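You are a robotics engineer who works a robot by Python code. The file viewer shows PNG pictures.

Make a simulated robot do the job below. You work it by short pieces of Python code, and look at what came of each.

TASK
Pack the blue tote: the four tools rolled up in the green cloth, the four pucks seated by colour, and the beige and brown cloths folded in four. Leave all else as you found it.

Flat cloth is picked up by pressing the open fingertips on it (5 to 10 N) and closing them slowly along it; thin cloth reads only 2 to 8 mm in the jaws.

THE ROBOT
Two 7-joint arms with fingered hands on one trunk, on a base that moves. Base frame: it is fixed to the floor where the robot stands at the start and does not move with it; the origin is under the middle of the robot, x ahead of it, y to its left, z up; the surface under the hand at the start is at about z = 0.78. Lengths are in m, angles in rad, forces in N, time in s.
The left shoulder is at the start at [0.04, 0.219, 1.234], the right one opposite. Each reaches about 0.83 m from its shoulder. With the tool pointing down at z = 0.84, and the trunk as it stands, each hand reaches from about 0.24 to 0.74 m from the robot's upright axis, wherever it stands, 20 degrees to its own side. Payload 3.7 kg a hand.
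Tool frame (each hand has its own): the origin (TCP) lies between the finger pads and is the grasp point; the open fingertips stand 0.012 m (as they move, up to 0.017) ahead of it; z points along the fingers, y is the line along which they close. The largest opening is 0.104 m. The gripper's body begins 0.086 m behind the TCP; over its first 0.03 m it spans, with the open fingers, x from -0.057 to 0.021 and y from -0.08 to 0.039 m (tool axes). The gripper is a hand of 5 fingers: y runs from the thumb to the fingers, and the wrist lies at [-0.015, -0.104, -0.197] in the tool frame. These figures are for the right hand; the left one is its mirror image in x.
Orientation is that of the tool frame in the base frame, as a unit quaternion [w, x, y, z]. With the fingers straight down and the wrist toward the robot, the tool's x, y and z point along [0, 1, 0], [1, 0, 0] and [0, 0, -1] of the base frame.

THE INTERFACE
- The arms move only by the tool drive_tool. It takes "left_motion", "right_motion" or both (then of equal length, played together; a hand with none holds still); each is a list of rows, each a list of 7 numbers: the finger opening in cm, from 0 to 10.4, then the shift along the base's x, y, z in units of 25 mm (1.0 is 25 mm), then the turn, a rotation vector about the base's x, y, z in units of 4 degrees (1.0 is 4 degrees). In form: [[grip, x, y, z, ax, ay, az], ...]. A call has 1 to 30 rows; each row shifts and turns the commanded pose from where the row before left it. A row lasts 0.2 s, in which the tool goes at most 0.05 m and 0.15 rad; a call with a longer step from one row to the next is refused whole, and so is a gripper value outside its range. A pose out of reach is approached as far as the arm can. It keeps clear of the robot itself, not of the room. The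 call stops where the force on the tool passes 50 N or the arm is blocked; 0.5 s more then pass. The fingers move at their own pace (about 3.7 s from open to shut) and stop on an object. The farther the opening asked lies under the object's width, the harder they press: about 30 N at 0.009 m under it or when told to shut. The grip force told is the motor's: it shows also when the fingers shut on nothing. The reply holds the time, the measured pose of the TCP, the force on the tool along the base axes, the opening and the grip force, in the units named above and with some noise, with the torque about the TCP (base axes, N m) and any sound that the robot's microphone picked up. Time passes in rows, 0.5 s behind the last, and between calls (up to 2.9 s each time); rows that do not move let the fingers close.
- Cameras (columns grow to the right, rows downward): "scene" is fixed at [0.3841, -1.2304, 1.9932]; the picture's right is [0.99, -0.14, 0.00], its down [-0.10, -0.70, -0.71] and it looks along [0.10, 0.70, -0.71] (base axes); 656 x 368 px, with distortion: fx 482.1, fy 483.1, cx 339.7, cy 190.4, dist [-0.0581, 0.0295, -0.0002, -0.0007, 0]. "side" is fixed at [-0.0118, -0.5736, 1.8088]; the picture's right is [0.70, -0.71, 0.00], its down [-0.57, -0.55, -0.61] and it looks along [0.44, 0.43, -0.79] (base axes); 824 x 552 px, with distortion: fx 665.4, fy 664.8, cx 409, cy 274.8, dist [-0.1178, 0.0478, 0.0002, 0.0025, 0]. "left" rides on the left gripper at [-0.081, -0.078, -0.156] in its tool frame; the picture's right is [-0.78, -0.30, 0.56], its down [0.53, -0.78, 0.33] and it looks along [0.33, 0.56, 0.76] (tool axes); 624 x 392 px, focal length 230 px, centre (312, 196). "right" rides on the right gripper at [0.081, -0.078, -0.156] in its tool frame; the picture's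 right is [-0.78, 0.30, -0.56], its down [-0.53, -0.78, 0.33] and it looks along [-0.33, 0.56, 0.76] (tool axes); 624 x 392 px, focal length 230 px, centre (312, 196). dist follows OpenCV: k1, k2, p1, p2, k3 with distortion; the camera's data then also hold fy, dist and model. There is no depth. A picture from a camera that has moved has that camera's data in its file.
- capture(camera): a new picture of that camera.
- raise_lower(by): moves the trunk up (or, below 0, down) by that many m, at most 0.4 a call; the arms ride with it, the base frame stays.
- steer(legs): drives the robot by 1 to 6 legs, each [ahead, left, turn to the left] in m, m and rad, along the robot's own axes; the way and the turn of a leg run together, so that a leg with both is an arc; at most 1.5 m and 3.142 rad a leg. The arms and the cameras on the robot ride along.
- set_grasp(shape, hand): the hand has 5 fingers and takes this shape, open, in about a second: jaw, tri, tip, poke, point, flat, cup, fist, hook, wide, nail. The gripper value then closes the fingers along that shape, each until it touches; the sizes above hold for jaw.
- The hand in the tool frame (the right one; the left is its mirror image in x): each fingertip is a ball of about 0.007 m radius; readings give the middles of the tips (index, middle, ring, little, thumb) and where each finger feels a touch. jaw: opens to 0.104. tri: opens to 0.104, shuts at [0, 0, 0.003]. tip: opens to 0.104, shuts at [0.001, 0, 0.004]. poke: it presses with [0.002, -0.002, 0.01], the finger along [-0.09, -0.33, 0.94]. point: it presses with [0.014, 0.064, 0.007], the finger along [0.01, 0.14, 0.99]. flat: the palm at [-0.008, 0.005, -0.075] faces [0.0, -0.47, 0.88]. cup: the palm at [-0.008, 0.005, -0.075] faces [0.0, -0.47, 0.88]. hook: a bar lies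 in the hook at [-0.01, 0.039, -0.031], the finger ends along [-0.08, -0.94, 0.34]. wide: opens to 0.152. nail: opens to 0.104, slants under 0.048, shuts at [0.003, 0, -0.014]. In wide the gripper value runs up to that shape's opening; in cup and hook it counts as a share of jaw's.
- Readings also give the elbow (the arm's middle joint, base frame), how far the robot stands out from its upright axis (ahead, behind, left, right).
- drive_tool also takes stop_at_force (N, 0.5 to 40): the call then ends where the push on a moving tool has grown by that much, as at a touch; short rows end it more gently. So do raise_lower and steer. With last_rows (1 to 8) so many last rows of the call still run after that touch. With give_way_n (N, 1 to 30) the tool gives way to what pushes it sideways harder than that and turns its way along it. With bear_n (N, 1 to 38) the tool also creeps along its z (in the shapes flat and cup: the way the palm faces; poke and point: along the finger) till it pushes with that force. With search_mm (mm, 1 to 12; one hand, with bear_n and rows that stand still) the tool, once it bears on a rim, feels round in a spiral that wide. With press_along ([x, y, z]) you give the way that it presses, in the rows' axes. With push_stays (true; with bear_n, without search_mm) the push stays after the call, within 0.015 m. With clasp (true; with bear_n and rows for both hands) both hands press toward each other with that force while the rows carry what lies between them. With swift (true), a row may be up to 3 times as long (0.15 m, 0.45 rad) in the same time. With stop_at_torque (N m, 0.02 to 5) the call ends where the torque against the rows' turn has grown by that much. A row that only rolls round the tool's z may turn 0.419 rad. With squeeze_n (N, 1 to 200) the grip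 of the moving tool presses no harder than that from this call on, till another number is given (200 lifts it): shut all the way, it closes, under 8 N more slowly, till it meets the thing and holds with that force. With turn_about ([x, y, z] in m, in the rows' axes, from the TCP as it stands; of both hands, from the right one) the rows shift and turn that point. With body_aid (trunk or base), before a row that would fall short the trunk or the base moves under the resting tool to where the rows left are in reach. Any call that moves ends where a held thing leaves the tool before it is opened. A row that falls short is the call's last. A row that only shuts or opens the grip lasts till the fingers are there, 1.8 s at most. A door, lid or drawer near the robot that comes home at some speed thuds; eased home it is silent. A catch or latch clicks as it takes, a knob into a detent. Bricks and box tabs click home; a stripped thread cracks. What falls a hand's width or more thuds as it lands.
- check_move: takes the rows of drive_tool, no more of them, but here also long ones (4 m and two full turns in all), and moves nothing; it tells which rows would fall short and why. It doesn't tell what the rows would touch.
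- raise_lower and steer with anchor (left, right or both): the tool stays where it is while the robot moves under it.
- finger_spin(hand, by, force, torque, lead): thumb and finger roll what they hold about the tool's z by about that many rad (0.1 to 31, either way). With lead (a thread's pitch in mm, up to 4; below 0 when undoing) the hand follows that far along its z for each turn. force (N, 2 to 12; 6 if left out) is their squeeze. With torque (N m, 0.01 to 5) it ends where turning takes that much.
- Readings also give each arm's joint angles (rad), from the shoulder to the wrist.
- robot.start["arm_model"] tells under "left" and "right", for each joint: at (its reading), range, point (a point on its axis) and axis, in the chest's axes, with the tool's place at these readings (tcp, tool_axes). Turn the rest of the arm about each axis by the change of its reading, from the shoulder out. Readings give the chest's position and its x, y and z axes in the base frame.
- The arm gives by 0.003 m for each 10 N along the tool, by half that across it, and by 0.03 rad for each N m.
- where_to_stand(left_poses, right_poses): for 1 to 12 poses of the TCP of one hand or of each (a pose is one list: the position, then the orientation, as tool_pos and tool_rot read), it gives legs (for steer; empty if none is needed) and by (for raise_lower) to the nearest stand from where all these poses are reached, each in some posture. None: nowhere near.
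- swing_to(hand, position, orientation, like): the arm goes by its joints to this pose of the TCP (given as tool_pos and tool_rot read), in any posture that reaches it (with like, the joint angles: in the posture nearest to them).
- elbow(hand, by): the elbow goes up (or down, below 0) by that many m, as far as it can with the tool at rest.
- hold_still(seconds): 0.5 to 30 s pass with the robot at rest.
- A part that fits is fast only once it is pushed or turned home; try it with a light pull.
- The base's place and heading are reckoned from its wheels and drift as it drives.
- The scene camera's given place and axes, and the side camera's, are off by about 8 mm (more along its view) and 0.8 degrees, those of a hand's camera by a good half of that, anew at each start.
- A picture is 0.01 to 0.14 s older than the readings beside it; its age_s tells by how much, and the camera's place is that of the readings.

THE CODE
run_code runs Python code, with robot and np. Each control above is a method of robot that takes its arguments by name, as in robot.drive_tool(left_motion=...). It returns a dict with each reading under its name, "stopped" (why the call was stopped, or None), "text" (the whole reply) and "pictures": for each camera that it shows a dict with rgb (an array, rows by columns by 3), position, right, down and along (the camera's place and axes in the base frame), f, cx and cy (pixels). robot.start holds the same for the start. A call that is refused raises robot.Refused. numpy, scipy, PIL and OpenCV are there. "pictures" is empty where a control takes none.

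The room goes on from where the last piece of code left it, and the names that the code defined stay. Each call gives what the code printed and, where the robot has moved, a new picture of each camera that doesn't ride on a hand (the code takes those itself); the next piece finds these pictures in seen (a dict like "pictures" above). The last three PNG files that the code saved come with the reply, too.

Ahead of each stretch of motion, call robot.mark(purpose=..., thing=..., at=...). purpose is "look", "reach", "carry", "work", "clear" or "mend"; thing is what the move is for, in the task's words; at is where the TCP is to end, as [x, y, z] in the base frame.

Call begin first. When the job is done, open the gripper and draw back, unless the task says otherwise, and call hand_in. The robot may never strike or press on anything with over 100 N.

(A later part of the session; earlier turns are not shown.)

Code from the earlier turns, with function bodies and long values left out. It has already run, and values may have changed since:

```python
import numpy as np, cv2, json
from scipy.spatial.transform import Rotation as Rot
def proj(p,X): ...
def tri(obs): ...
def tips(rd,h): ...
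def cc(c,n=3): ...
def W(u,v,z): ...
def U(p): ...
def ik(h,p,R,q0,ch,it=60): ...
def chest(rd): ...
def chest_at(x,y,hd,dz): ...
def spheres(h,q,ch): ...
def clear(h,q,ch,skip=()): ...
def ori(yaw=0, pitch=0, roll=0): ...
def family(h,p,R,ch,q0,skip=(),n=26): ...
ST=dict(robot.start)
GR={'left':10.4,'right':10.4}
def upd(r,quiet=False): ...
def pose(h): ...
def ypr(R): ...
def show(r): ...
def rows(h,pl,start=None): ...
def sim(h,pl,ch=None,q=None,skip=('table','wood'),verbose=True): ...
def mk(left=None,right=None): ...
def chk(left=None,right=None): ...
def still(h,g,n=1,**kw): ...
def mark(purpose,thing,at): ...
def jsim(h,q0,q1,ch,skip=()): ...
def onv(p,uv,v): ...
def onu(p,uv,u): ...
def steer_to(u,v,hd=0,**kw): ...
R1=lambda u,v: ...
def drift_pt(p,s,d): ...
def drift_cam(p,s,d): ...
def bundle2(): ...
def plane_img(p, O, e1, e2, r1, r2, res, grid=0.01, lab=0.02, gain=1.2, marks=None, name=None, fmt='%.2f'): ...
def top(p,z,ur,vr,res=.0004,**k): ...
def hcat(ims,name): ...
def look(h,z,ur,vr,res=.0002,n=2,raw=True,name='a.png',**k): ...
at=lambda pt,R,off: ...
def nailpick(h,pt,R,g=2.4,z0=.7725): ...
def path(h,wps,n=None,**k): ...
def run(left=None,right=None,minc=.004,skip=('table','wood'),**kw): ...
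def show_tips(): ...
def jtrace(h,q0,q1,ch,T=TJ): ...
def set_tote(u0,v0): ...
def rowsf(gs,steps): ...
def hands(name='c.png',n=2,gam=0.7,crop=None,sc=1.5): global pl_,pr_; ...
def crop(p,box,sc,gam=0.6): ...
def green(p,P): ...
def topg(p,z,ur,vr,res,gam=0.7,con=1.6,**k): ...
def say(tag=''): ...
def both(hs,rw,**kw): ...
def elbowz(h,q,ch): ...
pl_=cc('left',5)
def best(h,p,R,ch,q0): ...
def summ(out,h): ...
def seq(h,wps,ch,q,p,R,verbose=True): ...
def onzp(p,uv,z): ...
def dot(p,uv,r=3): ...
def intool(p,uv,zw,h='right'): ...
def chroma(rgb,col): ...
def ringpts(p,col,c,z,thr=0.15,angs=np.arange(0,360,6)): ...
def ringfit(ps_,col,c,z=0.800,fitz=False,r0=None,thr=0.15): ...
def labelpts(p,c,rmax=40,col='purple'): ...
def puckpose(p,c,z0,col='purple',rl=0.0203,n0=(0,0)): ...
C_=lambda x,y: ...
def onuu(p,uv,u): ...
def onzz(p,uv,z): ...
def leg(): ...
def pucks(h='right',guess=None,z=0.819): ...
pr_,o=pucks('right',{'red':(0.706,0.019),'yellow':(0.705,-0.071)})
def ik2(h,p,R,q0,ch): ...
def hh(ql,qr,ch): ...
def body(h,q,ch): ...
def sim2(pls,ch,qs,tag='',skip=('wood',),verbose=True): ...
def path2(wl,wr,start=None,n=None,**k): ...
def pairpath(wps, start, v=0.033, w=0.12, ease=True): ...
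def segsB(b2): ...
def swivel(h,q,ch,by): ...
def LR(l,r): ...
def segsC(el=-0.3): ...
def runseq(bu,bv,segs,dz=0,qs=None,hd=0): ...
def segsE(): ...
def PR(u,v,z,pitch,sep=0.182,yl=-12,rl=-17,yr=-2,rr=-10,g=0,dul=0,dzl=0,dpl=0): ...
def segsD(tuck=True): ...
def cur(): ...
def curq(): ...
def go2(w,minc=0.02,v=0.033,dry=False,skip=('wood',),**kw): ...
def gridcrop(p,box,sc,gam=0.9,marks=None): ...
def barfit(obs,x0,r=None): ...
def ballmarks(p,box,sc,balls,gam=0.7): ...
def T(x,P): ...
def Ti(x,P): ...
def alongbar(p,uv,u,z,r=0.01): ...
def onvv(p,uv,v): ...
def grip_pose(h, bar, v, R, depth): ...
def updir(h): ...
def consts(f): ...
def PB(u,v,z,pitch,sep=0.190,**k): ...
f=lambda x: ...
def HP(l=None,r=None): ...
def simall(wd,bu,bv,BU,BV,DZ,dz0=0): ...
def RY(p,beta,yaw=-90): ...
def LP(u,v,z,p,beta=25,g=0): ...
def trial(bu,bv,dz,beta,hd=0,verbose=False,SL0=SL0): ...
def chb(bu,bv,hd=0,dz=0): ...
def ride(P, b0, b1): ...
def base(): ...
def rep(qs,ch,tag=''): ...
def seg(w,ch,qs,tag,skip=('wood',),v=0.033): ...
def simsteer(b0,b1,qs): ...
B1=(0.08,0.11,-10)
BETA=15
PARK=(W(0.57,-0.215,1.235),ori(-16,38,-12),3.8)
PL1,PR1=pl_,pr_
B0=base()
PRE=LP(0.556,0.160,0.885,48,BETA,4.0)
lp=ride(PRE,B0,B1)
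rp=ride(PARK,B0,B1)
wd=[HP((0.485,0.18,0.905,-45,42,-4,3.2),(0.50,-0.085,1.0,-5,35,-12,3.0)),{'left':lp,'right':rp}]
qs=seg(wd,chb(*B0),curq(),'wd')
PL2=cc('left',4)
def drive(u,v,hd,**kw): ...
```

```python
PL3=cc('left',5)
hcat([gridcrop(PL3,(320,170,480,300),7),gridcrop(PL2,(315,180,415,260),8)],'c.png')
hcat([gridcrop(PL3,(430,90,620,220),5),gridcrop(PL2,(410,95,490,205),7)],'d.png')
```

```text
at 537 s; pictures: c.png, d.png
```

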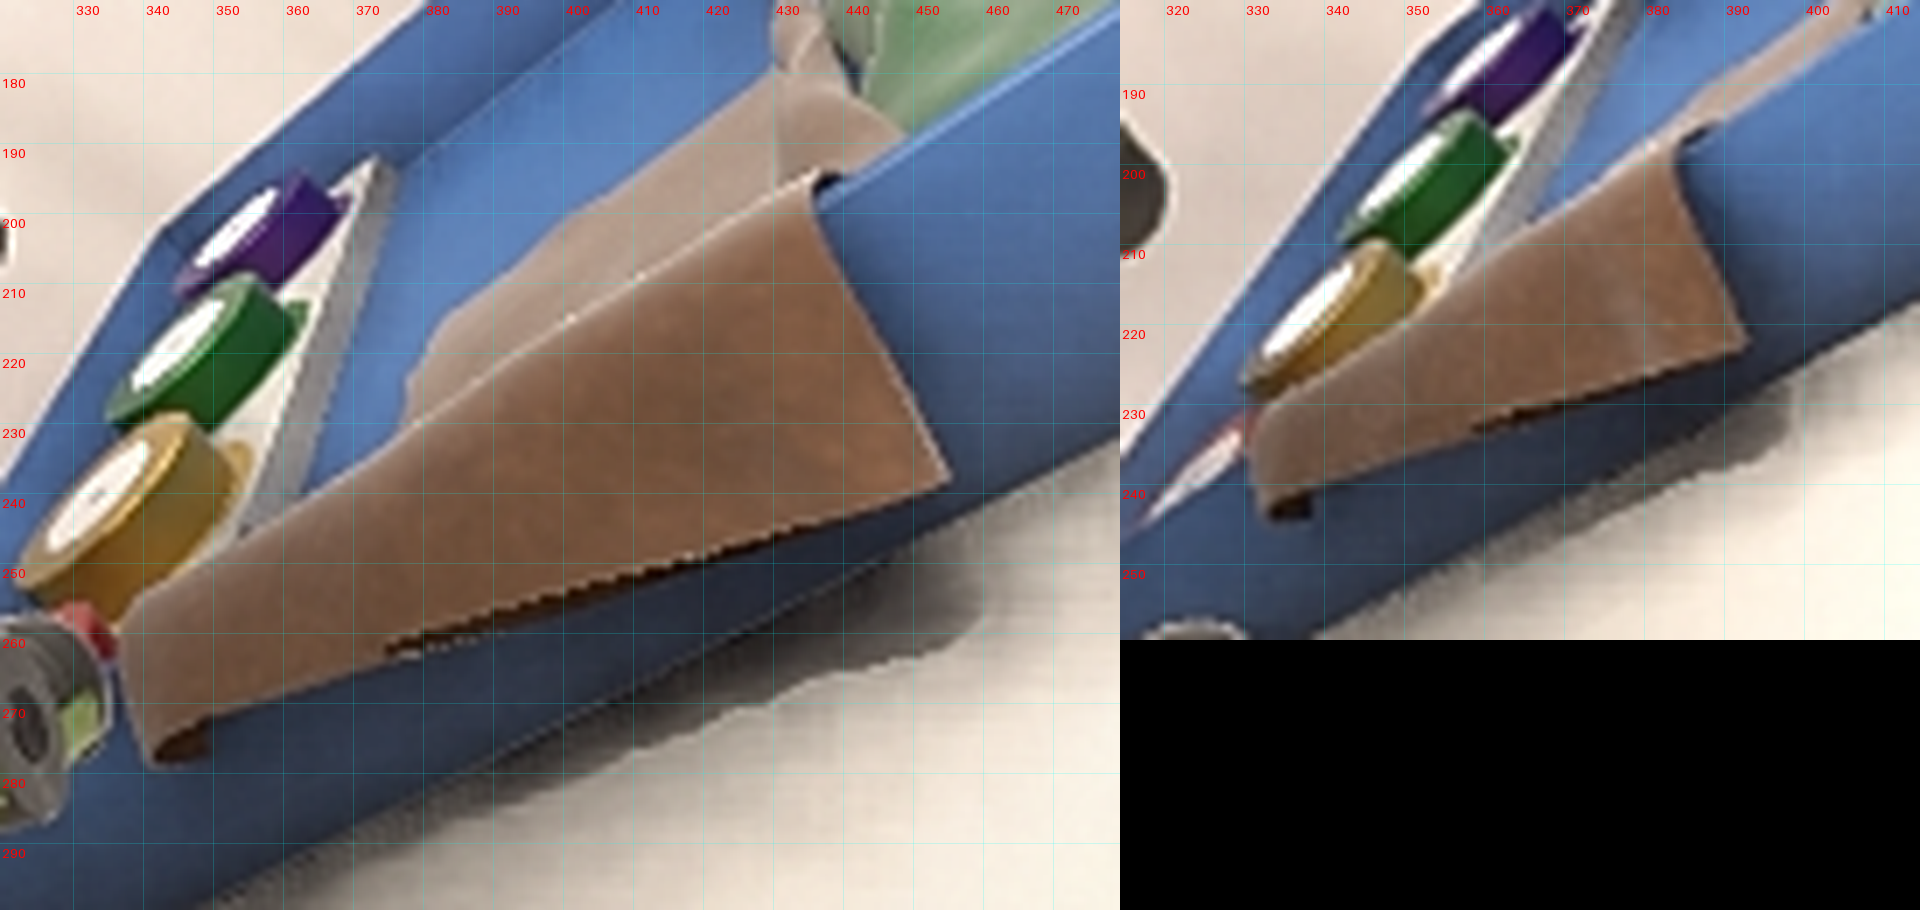

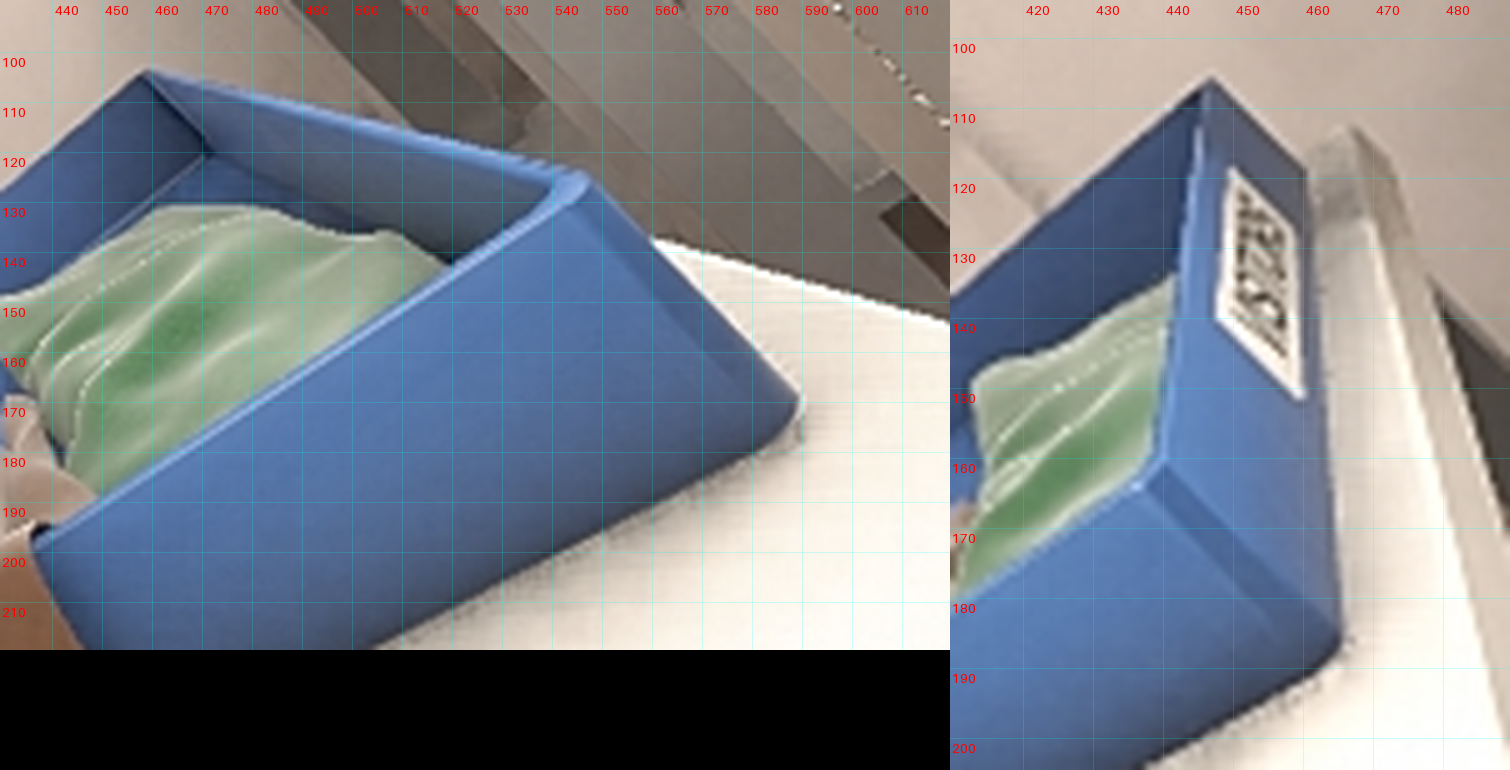

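```python
print('near corner',tri([(PL3,(455.4,238.2)),(PL2,(392.8,223))]), tri([(PL3,(455.4,238.2)),(PL2,(392.8,223)),(PL1,(352.8,310.5))]))
print('far corner',tri([(PL3,(341,278)),(PL2,(333,244))]))
print('far corner lower',tri([(PL3,(349.5,277.5)),(PL2,(338.5,244))]))
print('apex near',tri([(PL3,(436,194.5)),(PL2,(383.5,197))]))
print('rim corner',tri([(PL3,(546,124.5)),(PL2,(440,160.5))]))
print('bottom corner',tri([(PL3,(590,170)),(PL2,(465.5,185.5))]))
print('far right rim corner',tri([(PL3,(459,103.5)),(PL2,(447,105.6))]))
for uv in [(450,191.5),(500,158.5),(536,135)]: print('rim',onzp(PL3,uv,0.831).round(4))
for uv in [(350,298),(410,269),(480,232),(540,201)]: print('bottom',onzp(PL3,uv,0.780).round(4))
for uv in [(455.4,238.2),(430,246.5),(400,255.5),(375,262.5),(341,278)]:
    print(uv,[onvv(PL3,uv,v).round(4) for v in (0.09,0.10,0.11)])
print('shadow', onzp(PL3,(459,259),0.78).round(4),onzp(PL3,(400,282),0.78).round(4))
```

```text
near corner (array([0.4976, 0.0638, 0.79  ]), [0.0011, 0.0011]) (array([0.4989, 0.0648, 0.7918]), [0.0019, 0.0026, 0.004])
far corner (array([0.6345, 0.0362, 0.8065]), [0.0004, 0.0004])
far corner lower (array([0.627 , 0.0335, 0.7995]), [0.0006, 0.0006])
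apex near (array([0.4848, 0.0499, 0.8265]), [0.0015, 0.0015])
rim corner (array([0.3963, 0.0482, 0.8203]), [0.0013, 0.0013])
bottom corner (array([0.3961, 0.0486, 0.7735]), [0.0003, 0.0003])
far right rim corner (array([ 0.364 , -0.3103,  0.8134]), [0.0011, 0.0011])
rim [0.4667 0.1048 0.831 ]
rim [0.4277 0.1052 0.831 ]
rim [0.4047 0.1057 0.831 ]
bottom [0.6396 0.0875 0.78  ]
bottom [0.5483 0.0924 0.78  ]
bottom [0.4742 0.0923 0.78  ]
bottom [0.4276 0.093  0.78  ]
(455.4, 238.2) [array([0.4936, 0.09  , 0.7845]), array([0.4911, 0.1   , 0.7906]), array([0.4887, 0.11  , 0.7967])]
(430, 246.5) [array([0.5166, 0.09  , 0.7895]), array([0.513 , 0.1   , 0.7954]), array([0.5095, 0.11  , 0.8012])]
(400, 255.5) [array([0.5464, 0.09  , 0.797 ]), array([0.5415, 0.1   , 0.8025]), array([0.5366, 0.11  , 0.808 ])]
(375, 262.5) [array([0.5741, 0.09  , 0.8046]), array([0.5679, 0.1   , 0.8097]), array([0.5616, 0.11  , 0.8149])]
(341, 278) [array([0.6241, 0.09  , 0.81  ]), array([0.6155, 0.1   , 0.8149]), array([0.6069, 0.11  , 0.8198])]
shadow [0.4983 0.1126 0.78  ] [0.561  0.1042 0.78  ]
at 537 s; pictures: none, as the robot has not moved
```

```python
from scipy.optimize import least_squares
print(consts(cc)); print(U(PL3['position']).round(4))
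tp=tips(ST,'left'); print('tips proj',[np.round(proj(PL3,t),1) for t in tp])
hcat([gridcrop(PL3,(260,160,380,330),5.5,marks=None)],'c.png')
pts={'nr_rim':((0.399,-0.300,0.831),(459,103.5)),'fr_rim':((0.753,-0.300,0.831),(342,202.5)),
'nl_rim':((0.399,0.066,0.831),(546,124.5)),'nl_bot':((0.399,0.066,0.780),(590,170.5)),
'fl_bot':((0.753,0.067,0.780),(305.5,321)),'yel':((0.705,-0.070,0.819),(333.5,240.3)),'grn':((0.705,-0.160,0.819),(345,220.5)),'pur':((0.705,-0.250,0.819),(352.5,202)),
'plate':((0.66,-0.290,0.799),(373.5,192))}
def fitoff(p,pts,full=False):
    def X(x,P):
        P=np.array(P); c=np.array([0.56,0.08,0.82])
        Rr=Rot.from_rotvec([x[4],x[5],x[3]] if full else [0,0,x[3]]).as_matrix()
        return Rr@(P-c)+c+x[:3]
    fr=lambda x:np.concatenate([np.array(proj(p,W(*X(x,P))))-uv for P,uv in pts.values()])
    r=least_squares(fr,np.zeros(6 if full else 4)); print(r.x.round(4),dict(zip(pts,r.fun.reshape(-1,2).round(1).tolist())))
    return r.x
fitoff(PL3,pts); fitoff(PL3,pts,True)
```

```text
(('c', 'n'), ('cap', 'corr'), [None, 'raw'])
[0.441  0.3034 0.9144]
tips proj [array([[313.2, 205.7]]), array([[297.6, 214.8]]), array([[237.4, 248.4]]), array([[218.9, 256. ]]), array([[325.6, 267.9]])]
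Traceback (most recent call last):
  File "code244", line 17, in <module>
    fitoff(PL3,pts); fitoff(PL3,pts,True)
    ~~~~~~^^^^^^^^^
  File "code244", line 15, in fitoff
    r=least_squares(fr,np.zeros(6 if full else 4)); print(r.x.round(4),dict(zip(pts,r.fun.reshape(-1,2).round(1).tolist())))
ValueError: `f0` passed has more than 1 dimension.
at 537 s; pictures: c.png
```

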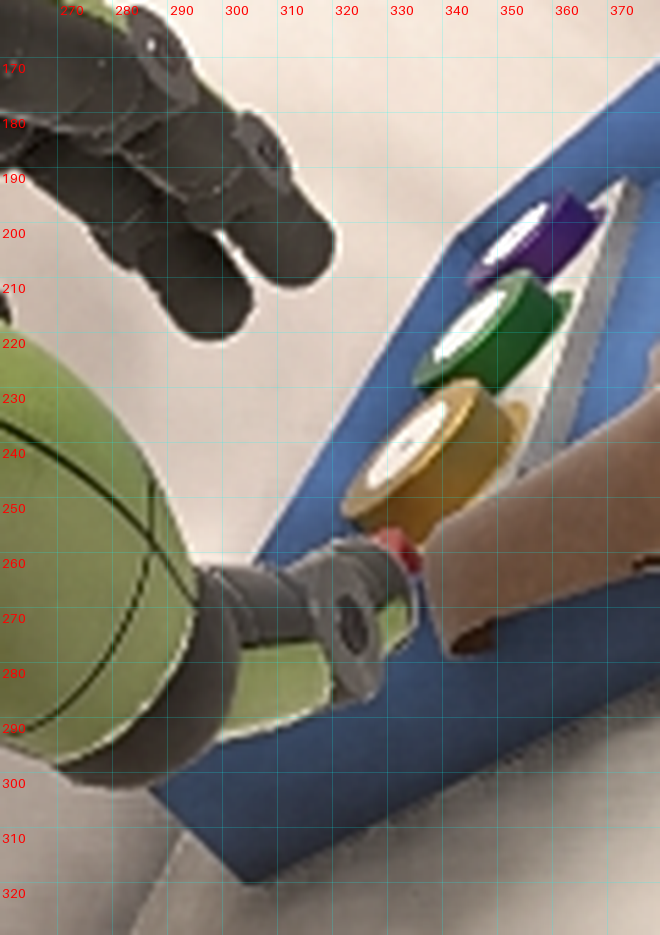

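```python
def fitoff(p,pts,full=False):
    def X(x,P):
        P=np.array(P); c=np.array([0.56,0.08,0.82])
        Rr=Rot.from_rotvec([x[4],x[5],x[3]] if full else [0,0,x[3]]).as_matrix()
        return Rr@(P-c)+c+x[:3]
    fr=lambda x:np.concatenate([np.array(proj(p,W(*X(x,P)))).ravel()-uv for P,uv in pts.values()])
    r=least_squares(fr,np.zeros(6 if full else 4)); print(r.x.round(4),dict(zip(pts,r.fun.reshape(-1,2).round(1).tolist())))
    return r.x
pts['fl_bot']=((0.753,0.067,0.780),(304.5,320.5))
fitoff(PL3,pts); fitoff(PL3,pts,True)
```

```text
[-0.0075  0.0099 -0.0093 -0.0062] {'nr_rim': [-4.4, -1.4], 'fr_rim': [-1.1, -1.4], 'nl_rim': [-0.8, -0.0], 'nl_bot': [1.4, 2.1], 'fl_bot': [3.7, 1.2], 'yel': [0.4, -0.6], 'grn': [-0.7, -2.8], 'pur': [-0.5, -0.6], 'plate': [-1.4, -1.5]}
[-0.0074  0.0109 -0.0057 -0.0075  0.0273 -0.0098] {'nr_rim': [-1.3, 1.3], 'fr_rim': [0.2, -0.2], 'nl_rim': [-1.5, -1.5], 'nl_bot': [1.4, 1.8], 'fl_bot': [0.7, 0.1], 'yel': [-0.0, -0.7], 'grn': [-0.2, -2.1], 'pur': [0.6, 0.6], 'plate': [0.1, 0.1]}
at 537 s; pictures: none, as the robot has not moved
```

```python
print(ST['left_fingertips'],ST['left_grip_width'])
def TH(u,v,z,p,g,beta=None):
    R=RY(p,BETA if beta is None else beta)
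    off=np.array([0,-(g/200+0.0075),0.002])
    return (W(u,v,z)-R@off,R,g)
print(U(tips(ST,'left')[4]).round(4))
def go1(h,w,v=0.03,minc=0.004,skip=('wood','table','toteL'),dry=False,wr=0.12,**kw):
    c=cur(); o='right' if h=='left' else 'left'
    pls=pairpath([{h:x,o:tuple(c[o])+(GR[o],)} for x in w],c,v=v,w=wr)
    sim2(pls,chest(ST),curq(),'sim',skip=skip)
    if dry: return pls
    return run(**{h:pls[h]},minc=minc,skip=skip,**kw)
print(GR)
w=[TH(0.558,0.135,0.815,51,4.6),TH(0.558,0.118,0.794,52,4.6)]
pls=go1('left',w,v=0.012,dry=True,skip=('wood',))
print(len(pls['left']), type(pls['left'][0]), [U(x[0]).round(3) for x in pls['left']][-1])
```

```text
[[-0.0084, 0.027, 0.0045], [0.0085, 0.0274, 0.0033], [0.0252, -0.0073, -0.0554], [0.0353, -0.0085, -0.0617], [-0.0003, -0.0266, 0.0032]] 0.0374
[0.5567 0.1725 0.8635]
{'left': 4.0, 'right': 3.8}
sim 10 hh (0.318, 'upper', 'upper', 0)
     l (0.019, 'table', 'wrist', 9) err 0.000 body 0.148 lim 0.88 elb [0.28 0.45 0.97] [ 0.41  0.48 -0.81  1.16 -0.58  0.88  0.94]
     r (0.053, 'switch', 'upper', 0) err 0.000 body 0.142 lim 0.18 elb [ 0.34 -0.2   1.04] [ 0.84  0.22 -0.13  2.26 -0.21 -1.83  0.08]
10 <class 'tuple'> [0.557 0.101 0.819]
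at 537 s; pictures: none, as the robot has not moved
```

```python
w=[TH(0.558,0.140,0.818,51,5.2),TH(0.558,0.120,0.795,52,5.2)]
mark('reach','brown cloth',w[-1][0])
go1('left',w,v=0.011,stop_at_force=6)
print('thumb',U(tips(ST,'left')[4]).round(4),'idx',U(tips(ST,'left')[0]).round(4),ST.get('left_touch'))
PL4=cc('left',4)
hcat([gridcrop(PL4,(260,130,480,340),4.5),crop(PL4,(0,0,624,392),1.5)],'c.png')
```

```text
sim 10 hh (0.318, 'upper', 'upper', 0)
     l (0.131, 'brk2', 'wrist', 0) err 0.000 body 0.150 lim 0.89 elb [0.28 0.45 0.98] [ 0.41  0.49 -0.81  1.17 -0.58  0.87  0.94]
     r (0.053, 'switch', 'upper', 0) err 0.000 body 0.142 lim 0.18 elb [ 0.34 -0.2   1.04] [ 0.84  0.22 -0.13  2.26 -0.21 -1.83  0.08]
t 541.1 stopped: None | base [0.0908, 0.1055, -0.177] chest z 1.2325
  left uvz [0.5579 0.1017 0.8225] ypr [-89.7  52.1  14.8] F [0.4, 0.0, 0.1] w 0.05 gf 0.1 elb [0.28 0.45 0.98] q [ 0.41  0.5  -0.81  1.18 -0.58  0.87  0.94] (0.068, 'toteL', 'knuckle')
  right uvz [ 0.5682 -0.2188  1.2343] ypr [-15.8  38.2 -12.5] F [0.4, -0.2, -0.4] w 0.0366 gf 0.2 elb [ 0.34 -0.2   1.04] q [ 0.84  0.22 -0.14  2.27 -0.21 -1.84  0.08] (0.055, 'switch', 'upper')
   {"left joints allow a turn about the tool's z of": [3.665, -3.316], 'stops so far': '1, the hardest at 52 N'}
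thumb [0.5595 0.121  0.7941] idx [0.5507 0.0767 0.8446] [None, [0.0141, -0.0038, 0.0113], None, None, None]
at 541 s; pictures: scene, side, c.png
```

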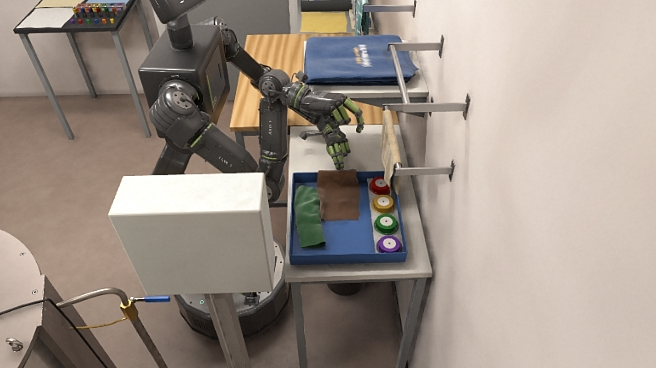

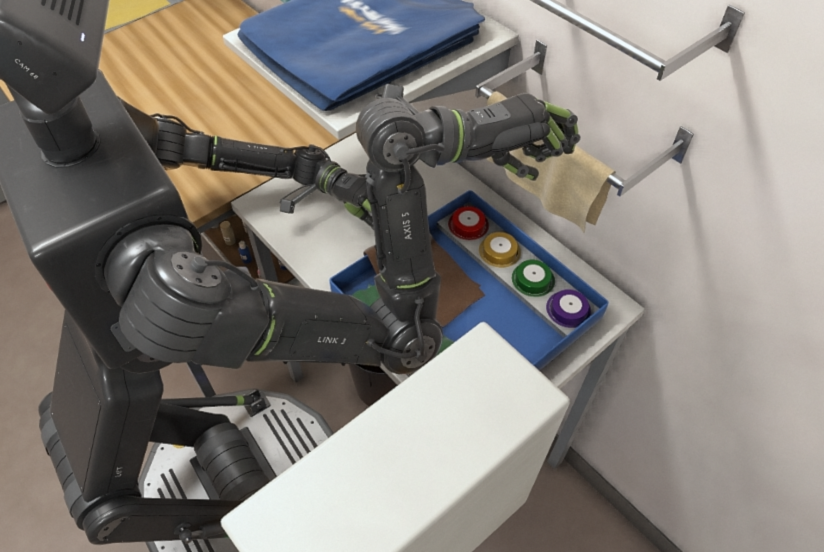

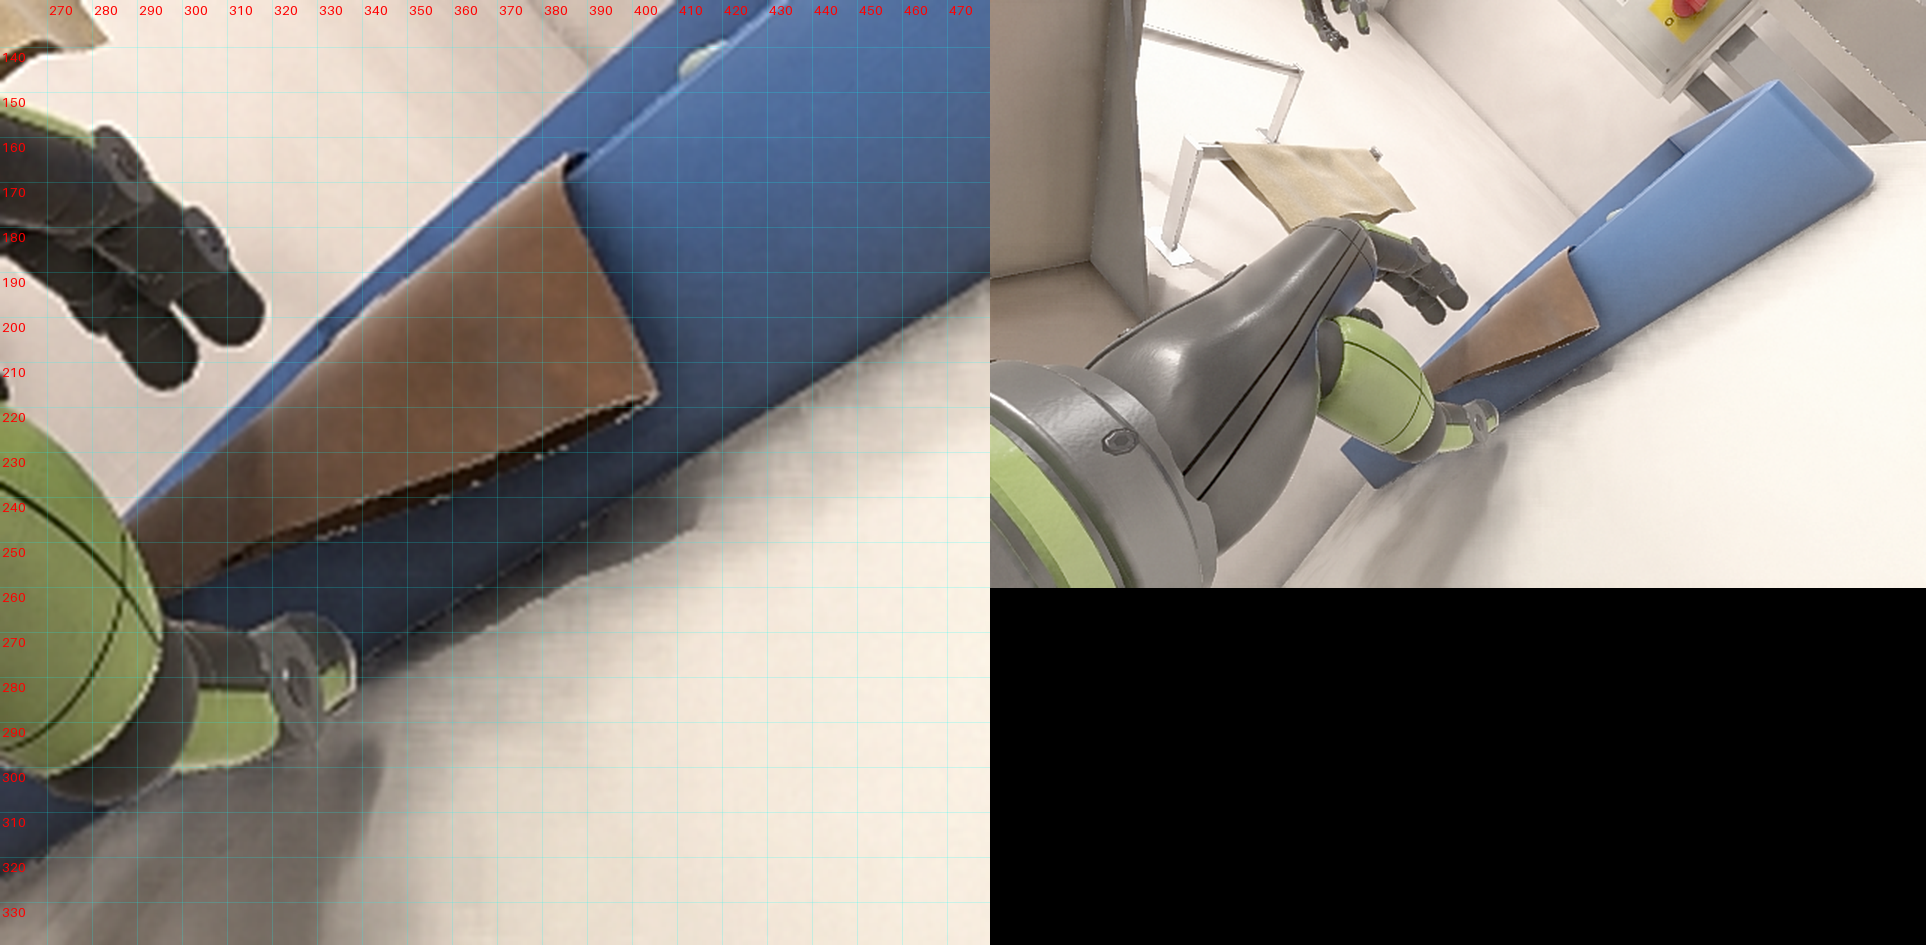

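```python
print('near corner',tri([(PL3,(455.4,238.2)),(PL4,(405.6,217.3))]))
print('apex',tri([(PL3,(436,194.5)),(PL4,(385,164.5))]))
print('rim corner',tri([(PL3,(546,124.5)),(PL4,(525,54))]))
print('bot corner',tri([(PL3,(590,170)),(PL4,(589,117.5))]))
print('shadow corner',tri([(PL3,(459,259)),(PL4,(415,246))]))
def curvex(pa,la,pb,lb,n=7):
    # intersect polyline la in pa with polyline lb in pb
    from scipy.interpolate import interp1d
    la=np.array(la,float);lb=np.array(lb,float)
    fa=interp1d(np.linspace(0,1,len(la)),la,axis=0); fb=interp1d(np.linspace(0,1,len(lb)),lb,axis=0)
    for t in np.linspace(0,1,n):
        best=min(((tri([(pa,fa(t)),(pb,fb(s))]),s) for s in np.linspace(0,1,200)),key=lambda r:r[0][1][0] )
        print(round(t,2),best[0],round(best[1],2))
print('edge top layer'); curvex(PL4,[(402,217.5),(360,234),(325,248.5),(300,260)],PL3,[(455.4,238.2),(430,244.5),(400,253.5),(375,261.5),(350,271.5)])
print('wall bottom'); curvex(PL4,[(470,196),(420,225),(345,276)],PL3,[(585,177),(540,201),(480,232),(410,269),(350,298),(304.5,320.5)],4)
print('rim'); curvex(PL4,[(430,133),(388,168)],PL3,[(536,135),(500,158.5),(450,191.5),(437,200)],3)
print(U(PL4['position']))
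```

```text
near corner (array([0.4962, 0.0701, 0.7948]), [0.0001, 0.0001])
apex (array([0.4857, 0.0464, 0.8264]), [0.0011, 0.0011])
rim corner (array([0.3961, 0.0465, 0.8211]), [0.0005, 0.0005])
bot corner (array([0.3978, 0.0517, 0.7762]), [0.0008, 0.0008])
shadow corner (array([0.5068, 0.0655, 0.7739]), [0.0006, 0.0006])
edge top layer
0.0 (array([0.4977, 0.0715, 0.7964]), [0.0, 0.0]) 0.03
0.17 (array([0.5134, 0.0659, 0.7985]), [0.0001, 0.0001]) 0.21
0.33 (array([0.5311, 0.0616, 0.8014]), [0.0, 0.0]) 0.38
0.5 (array([0.5475, 0.0585, 0.8043]), [0.0, 0.0]) 0.51
0.67 (array([0.566 , 0.0553, 0.8075]), [0.0, 0.0]) 0.68
0.83 (array([0.581 , 0.0529, 0.8098]), [0.0, 0.0]) 0.8
1.0 (array([0.5943, 0.0539, 0.813 ]), [0.0001, 0.0001]) 0.91
wall bottom
0.0 (array([0.4624, 0.0537, 0.7773]), [0.0002, 0.0002]) 0.33
0.33 (array([0.4839, 0.0556, 0.7795]), [0.0003, 0.0003]) 0.41
0.67 (array([0.5189, 0.0522, 0.7789]), [0.0003, 0.0003]) 0.51
1.0 (array([0.5833, 0.0357, 0.7722]), [0.0003, 0.0003]) 0.66
rim
0.0 (array([0.4535, 0.052 , 0.8229]), [0.0001, 0.0001]) 0.51
0.5 (array([0.469 , 0.0512, 0.8231]), [0.0002, 0.0002]) 0.63
1.0 (array([0.4864, 0.0499, 0.8233]), [0.0, 0.0]) 0.98
[0.4426 0.2495 0.8405]
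at 541 s; pictures: none, as the robot has not moved
```

```python
w=[TH(0.557,0.108,0.792,52,5.2),TH(0.557,0.0935,0.792,52,5.2)]
go1('left',w,v=0.005,stop_at_force=2.5)
print('thumb',U(tips(ST,'left')[4]).round(4),'idx',U(tips(ST,'left')[0]).round(4),ST.get('left_touch'))
PL5=cc('left',4)
hcat([gridcrop(PL5,(260,150,420,330),6)],'c.png')
```

```text
sim 7 hh (0.318, 'upper', 'upper', 0)
     l (0.125, 'toteN', 'knuckle', 6) err 0.000 body 0.136 lim 0.84 elb [0.29 0.43 0.97] [ 0.43  0.44 -0.83  1.15 -0.6   0.83  0.94]
     r (0.053, 'switch', 'upper', 0) err 0.000 body 0.142 lim 0.18 elb [ 0.33 -0.2   1.04] [ 0.84  0.22 -0.13  2.26 -0.21 -1.83  0.08]
t 543.0 stopped: None | base [0.0908, 0.1055, -0.177] chest z 1.2325
  left uvz [0.556  0.0745 0.8195] ypr [-89.9  52.1  14.8] F [-0.2, 0.0, -0.2] w 0.05 gf 0.0 elb [0.29 0.43 0.97] q [ 0.42  0.44 -0.83  1.17 -0.59  0.83  0.94] (0.044, 'toteL', 'knuckle')
  right uvz [ 0.5681 -0.2187  1.2342] ypr [-15.8  38.2 -12.5] F [0.4, 0.0, -0.4] w 0.0366 gf 0.1 elb [ 0.34 -0.2   1.04] q [ 0.84  0.22 -0.14  2.27 -0.21 -1.84  0.08] (0.055, 'switch', 'upper')
   {"left joints allow a turn about the tool's z of": [3.84, -2.793], 'stops so far': '1, the hardest at 52 N'}
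thumb [0.5576 0.0938 0.7911] idx [0.5486 0.0495 0.8416] [None, [0.0141, -0.0038, 0.0113], None, None, None]
at 543 s; pictures: scene, side, c.png
```

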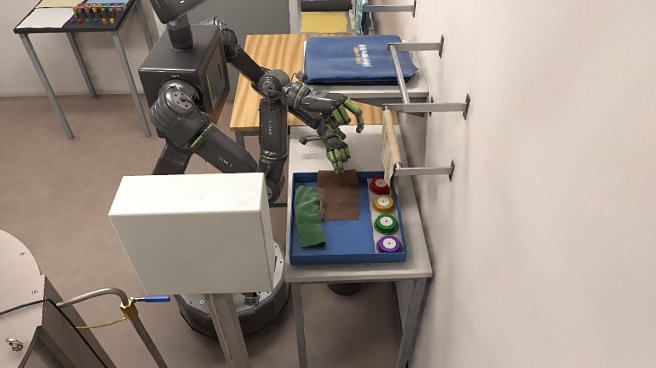

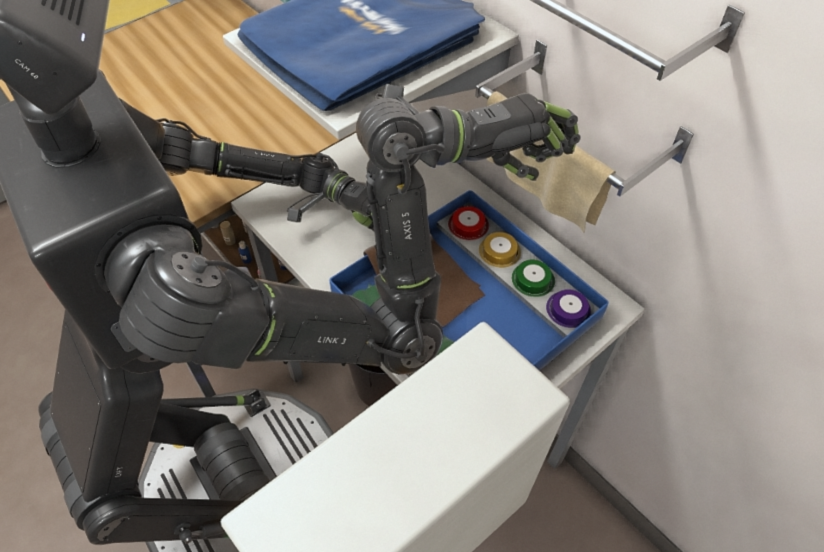

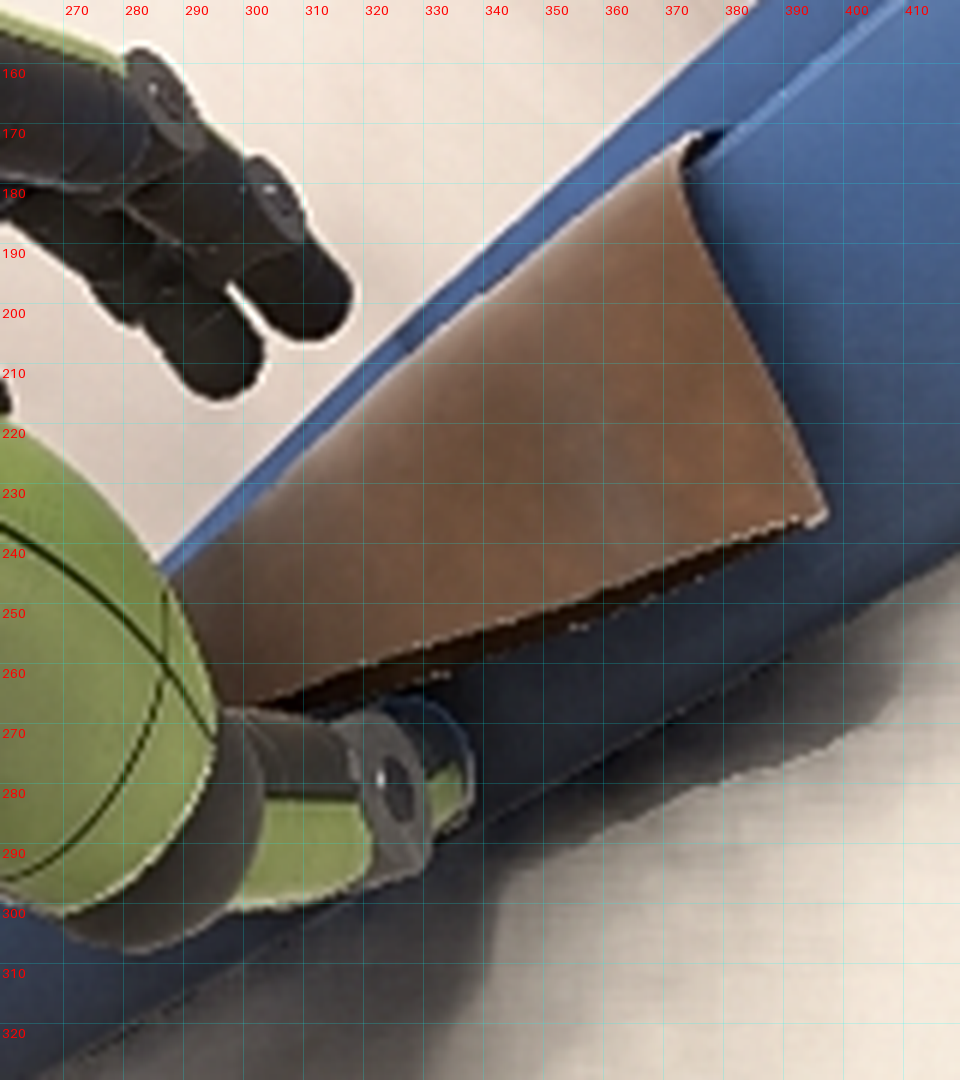

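```python
def triU(o):
    X,e=tri(o); return U(X).round(4),e
print('near corner',triU([(PL3,(455.4,238.2)),(PL4,(405.6,217.3)),(PL5,(397.6,235.5))]))
def curvex(pa,la,pb,lb,n=7):
    from scipy.interpolate import interp1d
    la=np.array(la,float);lb=np.array(lb,float)
    fa=interp1d(np.linspace(0,1,len(la)),la,axis=0); fb=interp1d(np.linspace(0,1,len(lb)),lb,axis=0)
    for t in np.linspace(0,1,n):
        def e(s):
            X=tri([(pa,fa(t)),(pb,fb(s))])[0]
            return np.linalg.norm(np.ravel(proj(pb,X))-fb(s))
        s=min(np.linspace(0,1,300),key=e)
        print('  ',round(t,2),U(tri([(pa,fa(t)),(pb,fb(s))])[0]).round(4),round(s,2),round(e(s),2))
e3=[(455.4,238.2),(430,244.5),(400,253.5),(375,261.5),(350,271.5)]
print('top layer');curvex(PL5,[(392,236),(360,248),(330,257),(302,267)],PL3,e3,5)
print('low layer');curvex(PL5,[(390,239),(356,254),(332,262),(315,268)],PL3,[(435,244),(420,249.5),(400,256),(375,263.5)],4)
print('wall bottom'); curvex(PL5,[(419,242),(380,262.5),(345,283)],PL3,[(585,177),(540,201),(480,232),(410,269),(350,298),(304.5,320.5)],3)
print('rim'); curvex(PL5,[(410,151),(379,174)],PL3,[(536,135),(500,158.5),(450,191.5),(437,200)],2)
print(ST['text'][-900:])
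```

```text
near corner (array([0.4897, 0.1058, 0.7942]), [0.0001, 0.0004, 0.0003])
top layer
   0.0 [0.4903 0.1095 0.7968] 0.02 0.01
   0.25 [0.5094 0.101  0.7971] 0.23 0.01
   0.5 [0.5252 0.1011 0.8013] 0.38 0.02
   0.75 [0.5414 0.1021 0.8061] 0.53 0.02
   1.0 [0.5597 0.1026 0.8106] 0.7 0.01
low layer
   0.0 [0.5157 0.0662 0.778 ] 0.0 3.43
   0.33 [0.5246 0.094  0.7942] 0.33 0.01
   0.67 [0.5425 0.0957 0.7994] 0.64 0.02
   1.0 [0.5594 0.0939 0.8023] 0.85 0.02
wall bottom
   0.0 [0.4897 0.088  0.7772] 0.44 0.03
   0.5 [0.5154 0.0946 0.7814] 0.52 0.01
   1.0 [0.5479 0.0945 0.7814] 0.6 0.08
rim
   0.0 [0.4588 0.0831 0.8218] 0.59 0.11
   1.0 [0.4788 0.0874 0.8238] 0.93 0.01
6, -0.592, 0.831, 0.937]
left_elbow: [0.318, 0.4098, 0.9719]
right_tool_pos: [0.5501, -0.2607, 1.2342]
right_tool_rot: [0.325, 0.79, 0.509, 0.102]
right_ft_force: [0.4, 0.0, -0.4]
right_moment: [-0.02, -0.02, -0.03]
right_grip_width: 0.0366
right_finger_force: 0.1
right_shape: tri
right_fingertips: [[0.0095, 0.0261, 0.004], [-0.0099, 0.0258, 0.0035], [-0.0251, -0.007, -0.056], [-0.0364, -0.0083, -0.0616], [0.0003, -0.0262, 0.003]]
right_joint angles: [0.845, 0.215, -0.138, 2.269, -0.213, -1.841, 0.08]
right_elbow: [0.32, -0.226, 1.0419]
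left joints allow a turn about the tool's z of: [3.84, -2.793]
trunk travel left (down, up): [-0.471, 0.001]
robot x, y, heading: [0.0908, 0.1055, -0.177]
stands out: [0.56, 0.29, 0.42, 0.34]
chest position: [0.0914, 0.1035, 1.2325]
chest axes: [[0.9845, -0.1754, -0.0023], [0.1754, 0.9845, 0.0], [0.0023, -0.0004, 1.0]]
stops so far: 1, the hardest at 52 N
at 543 s; pictures: none, as the robot has not moved
```

```python
mark('work','brown cloth',W(0.557,0.09,0.84))
w=[TH(0.556,0.0905,0.7945,52,5.2),TH(0.556,0.0915,0.801,52,5.2),TH(0.556,0.096,0.810,52,5.2),TH(0.556,0.0995,0.818,52,5.2)]
go1('left',w,v=0.003,stop_at_force=4)
print('thumb',U(tips(ST,'left')[4]).round(4),'idx',U(tips(ST,'left')[0]).round(4),[l for l in ST['text'].split('\n') if 'touch' in l])
PL6=cc('left',4)
hcat([gridcrop(PL6,(260,170,420,340),6)],'c.png')
```

```text
sim 13 hh (0.318, 'upper', 'upper', 0)
     l (0.124, 'toteN', 'knuckle', 1) err 0.000 body 0.136 lim 0.84 elb [0.29 0.45 0.98] [ 0.43  0.5  -0.84  1.28 -0.6   0.77  1.01]
     r (0.053, 'switch', 'upper', 0) err 0.000 body 0.142 lim 0.18 elb [ 0.33 -0.2   1.04] [ 0.84  0.22 -0.13  2.26 -0.21 -1.83  0.08]
t 545.8 stopped: None | base [0.0908, 0.1055, -0.177] chest z 1.2325
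  left uvz [0.5559 0.0805 0.8454] ypr [-90.2  51.8  15.4] F [0.1, -0.4, -0.1] w 0.05 gf 0.1 elb [0.29 0.45 0.98] q [ 0.43  0.51 -0.84  1.29 -0.6   0.77  1.  ] (0.068, 'toteL', 'knuckle')
  right uvz [ 0.5682 -0.2186  1.2342] ypr [-15.8  38.2 -12.5] F [0.2, 0.2, -0.4] w 0.0366 gf 0.0 elb [ 0.34 -0.2   1.04] q [ 0.84  0.22 -0.14  2.27 -0.21 -1.84  0.08] (0.055, 'switch', 'upper')
   {"left joints allow a turn about the tool's z of": [3.84, -2.967], 'stops so far': '1, the hardest at 52 N'}
thumb [0.5577 0.1    0.8171] idx [0.5485 0.0554 0.8674] []
at 546 s; pictures: scene, side, c.png
```

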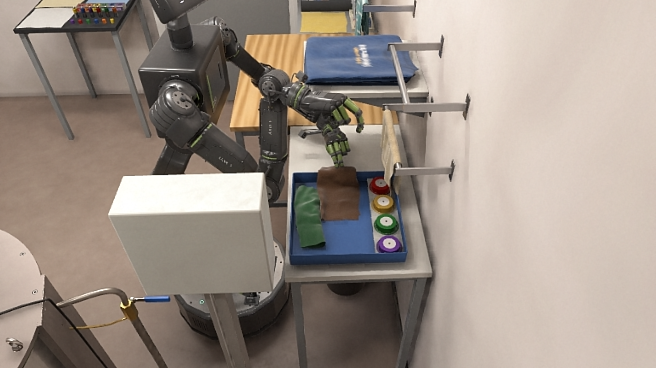

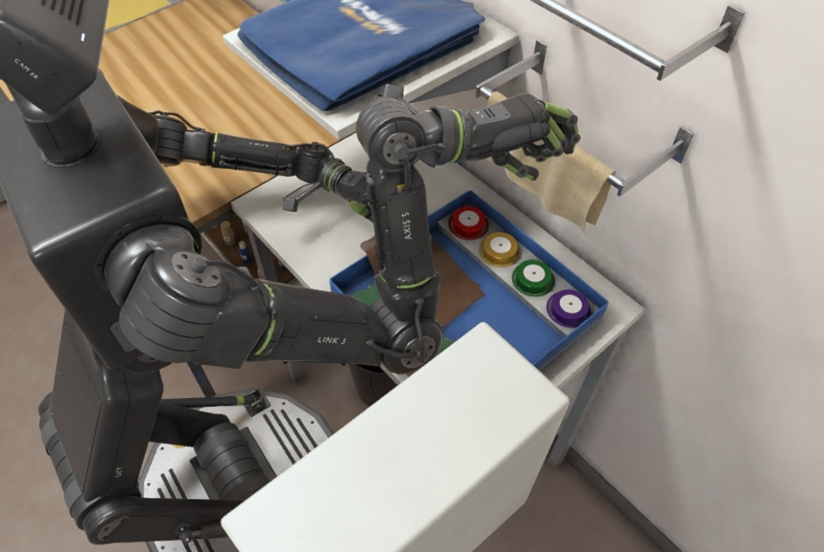

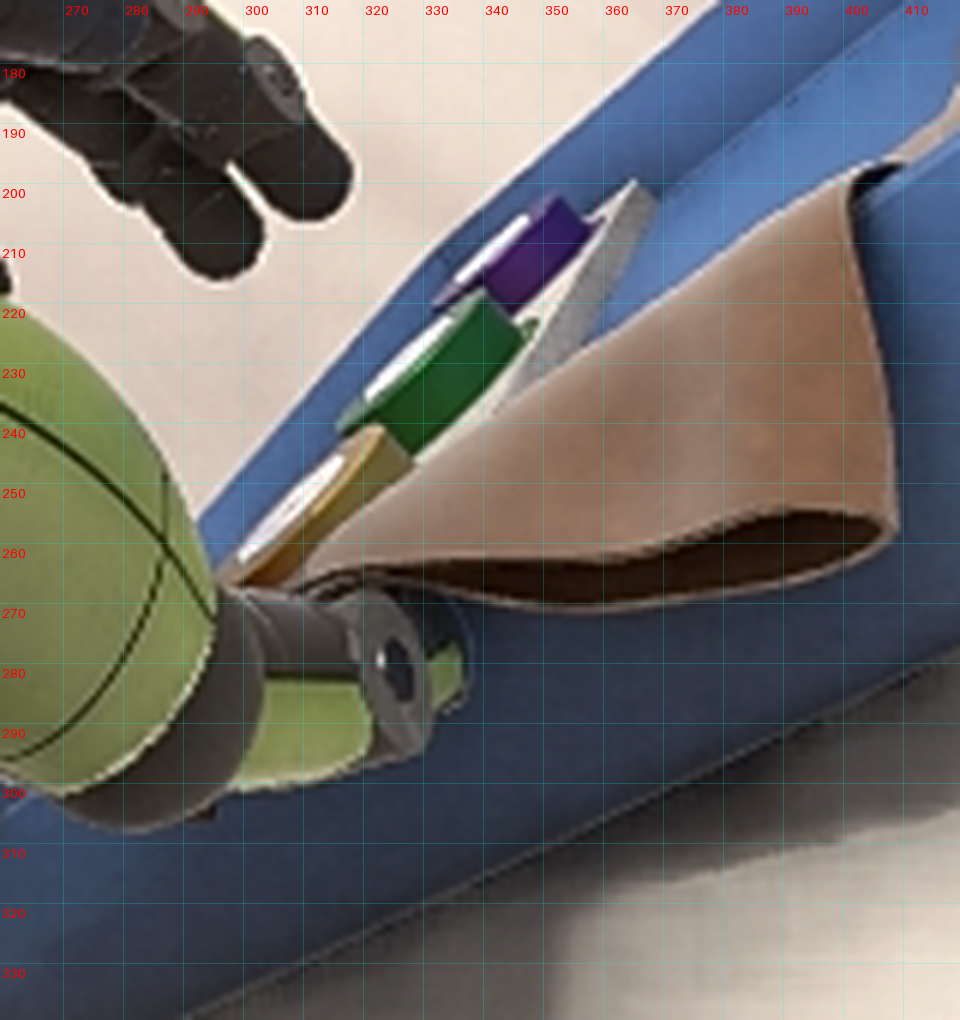

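```python
tv=[0.098,0.0955,0.0935,0.0925,0.0925,0.0925,0.0925,0.093,0.093,0.0935,0.0935,0.0935]
tz=[0.819,0.821,0.8225,0.824,0.826,0.8275,0.829,0.830,0.830,0.830,0.830,0.830]
tg=[4.8,4.4,4.0,3.55,3.1,2.65,2.2,1.75,1.35,1.35,1.35,1.35]
pl=[TH(0.556,a,b,52,g) for a,b,g in zip(tv,tz,tg)][:10]
run(left=pl,skip=('wood','table','toteL'))
print('thumb',U(tips(ST,'left')[4]).round(4),'idx',U(tips(ST,'left')[0]).round(4),[l for l in ST['text'].split('\n') if 'touch' in l])
PL7=cc('left',4)
hcat([gridcrop(PL7,(260,180,420,320),6)],'c.png')
```

```text
t 548.5 stopped: None | base [0.0908, 0.1055, -0.177] chest z 1.2325
  left uvz [0.5549 0.0863 0.8429] ypr [-90.2  51.9  15.2] F [0.2, -0.6, 0.1] w 0.0148 gf 0.1 elb [0.28 0.45 0.98] q [ 0.42  0.52 -0.83  1.28 -0.59  0.78  0.99] (0.069, 'toteL', 'knuckle')
  right uvz [ 0.5682 -0.2185  1.2342] ypr [-15.8  38.2 -12.5] F [0.3, 0.4, -0.5] w 0.0366 gf 0.0 elb [ 0.34 -0.2   1.04] q [ 0.84  0.22 -0.14  2.27 -0.21 -1.84  0.08] (0.055, 'switch', 'upper')
   {"left joints allow a turn about the tool's z of": [3.84, -3.142], 'stops so far': '1, the hardest at 52 N'}
thumb [0.5554 0.0897 0.8369] idx [0.5478 0.0751 0.849 ] []
at 549 s; pictures: scene, side, c.png
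```

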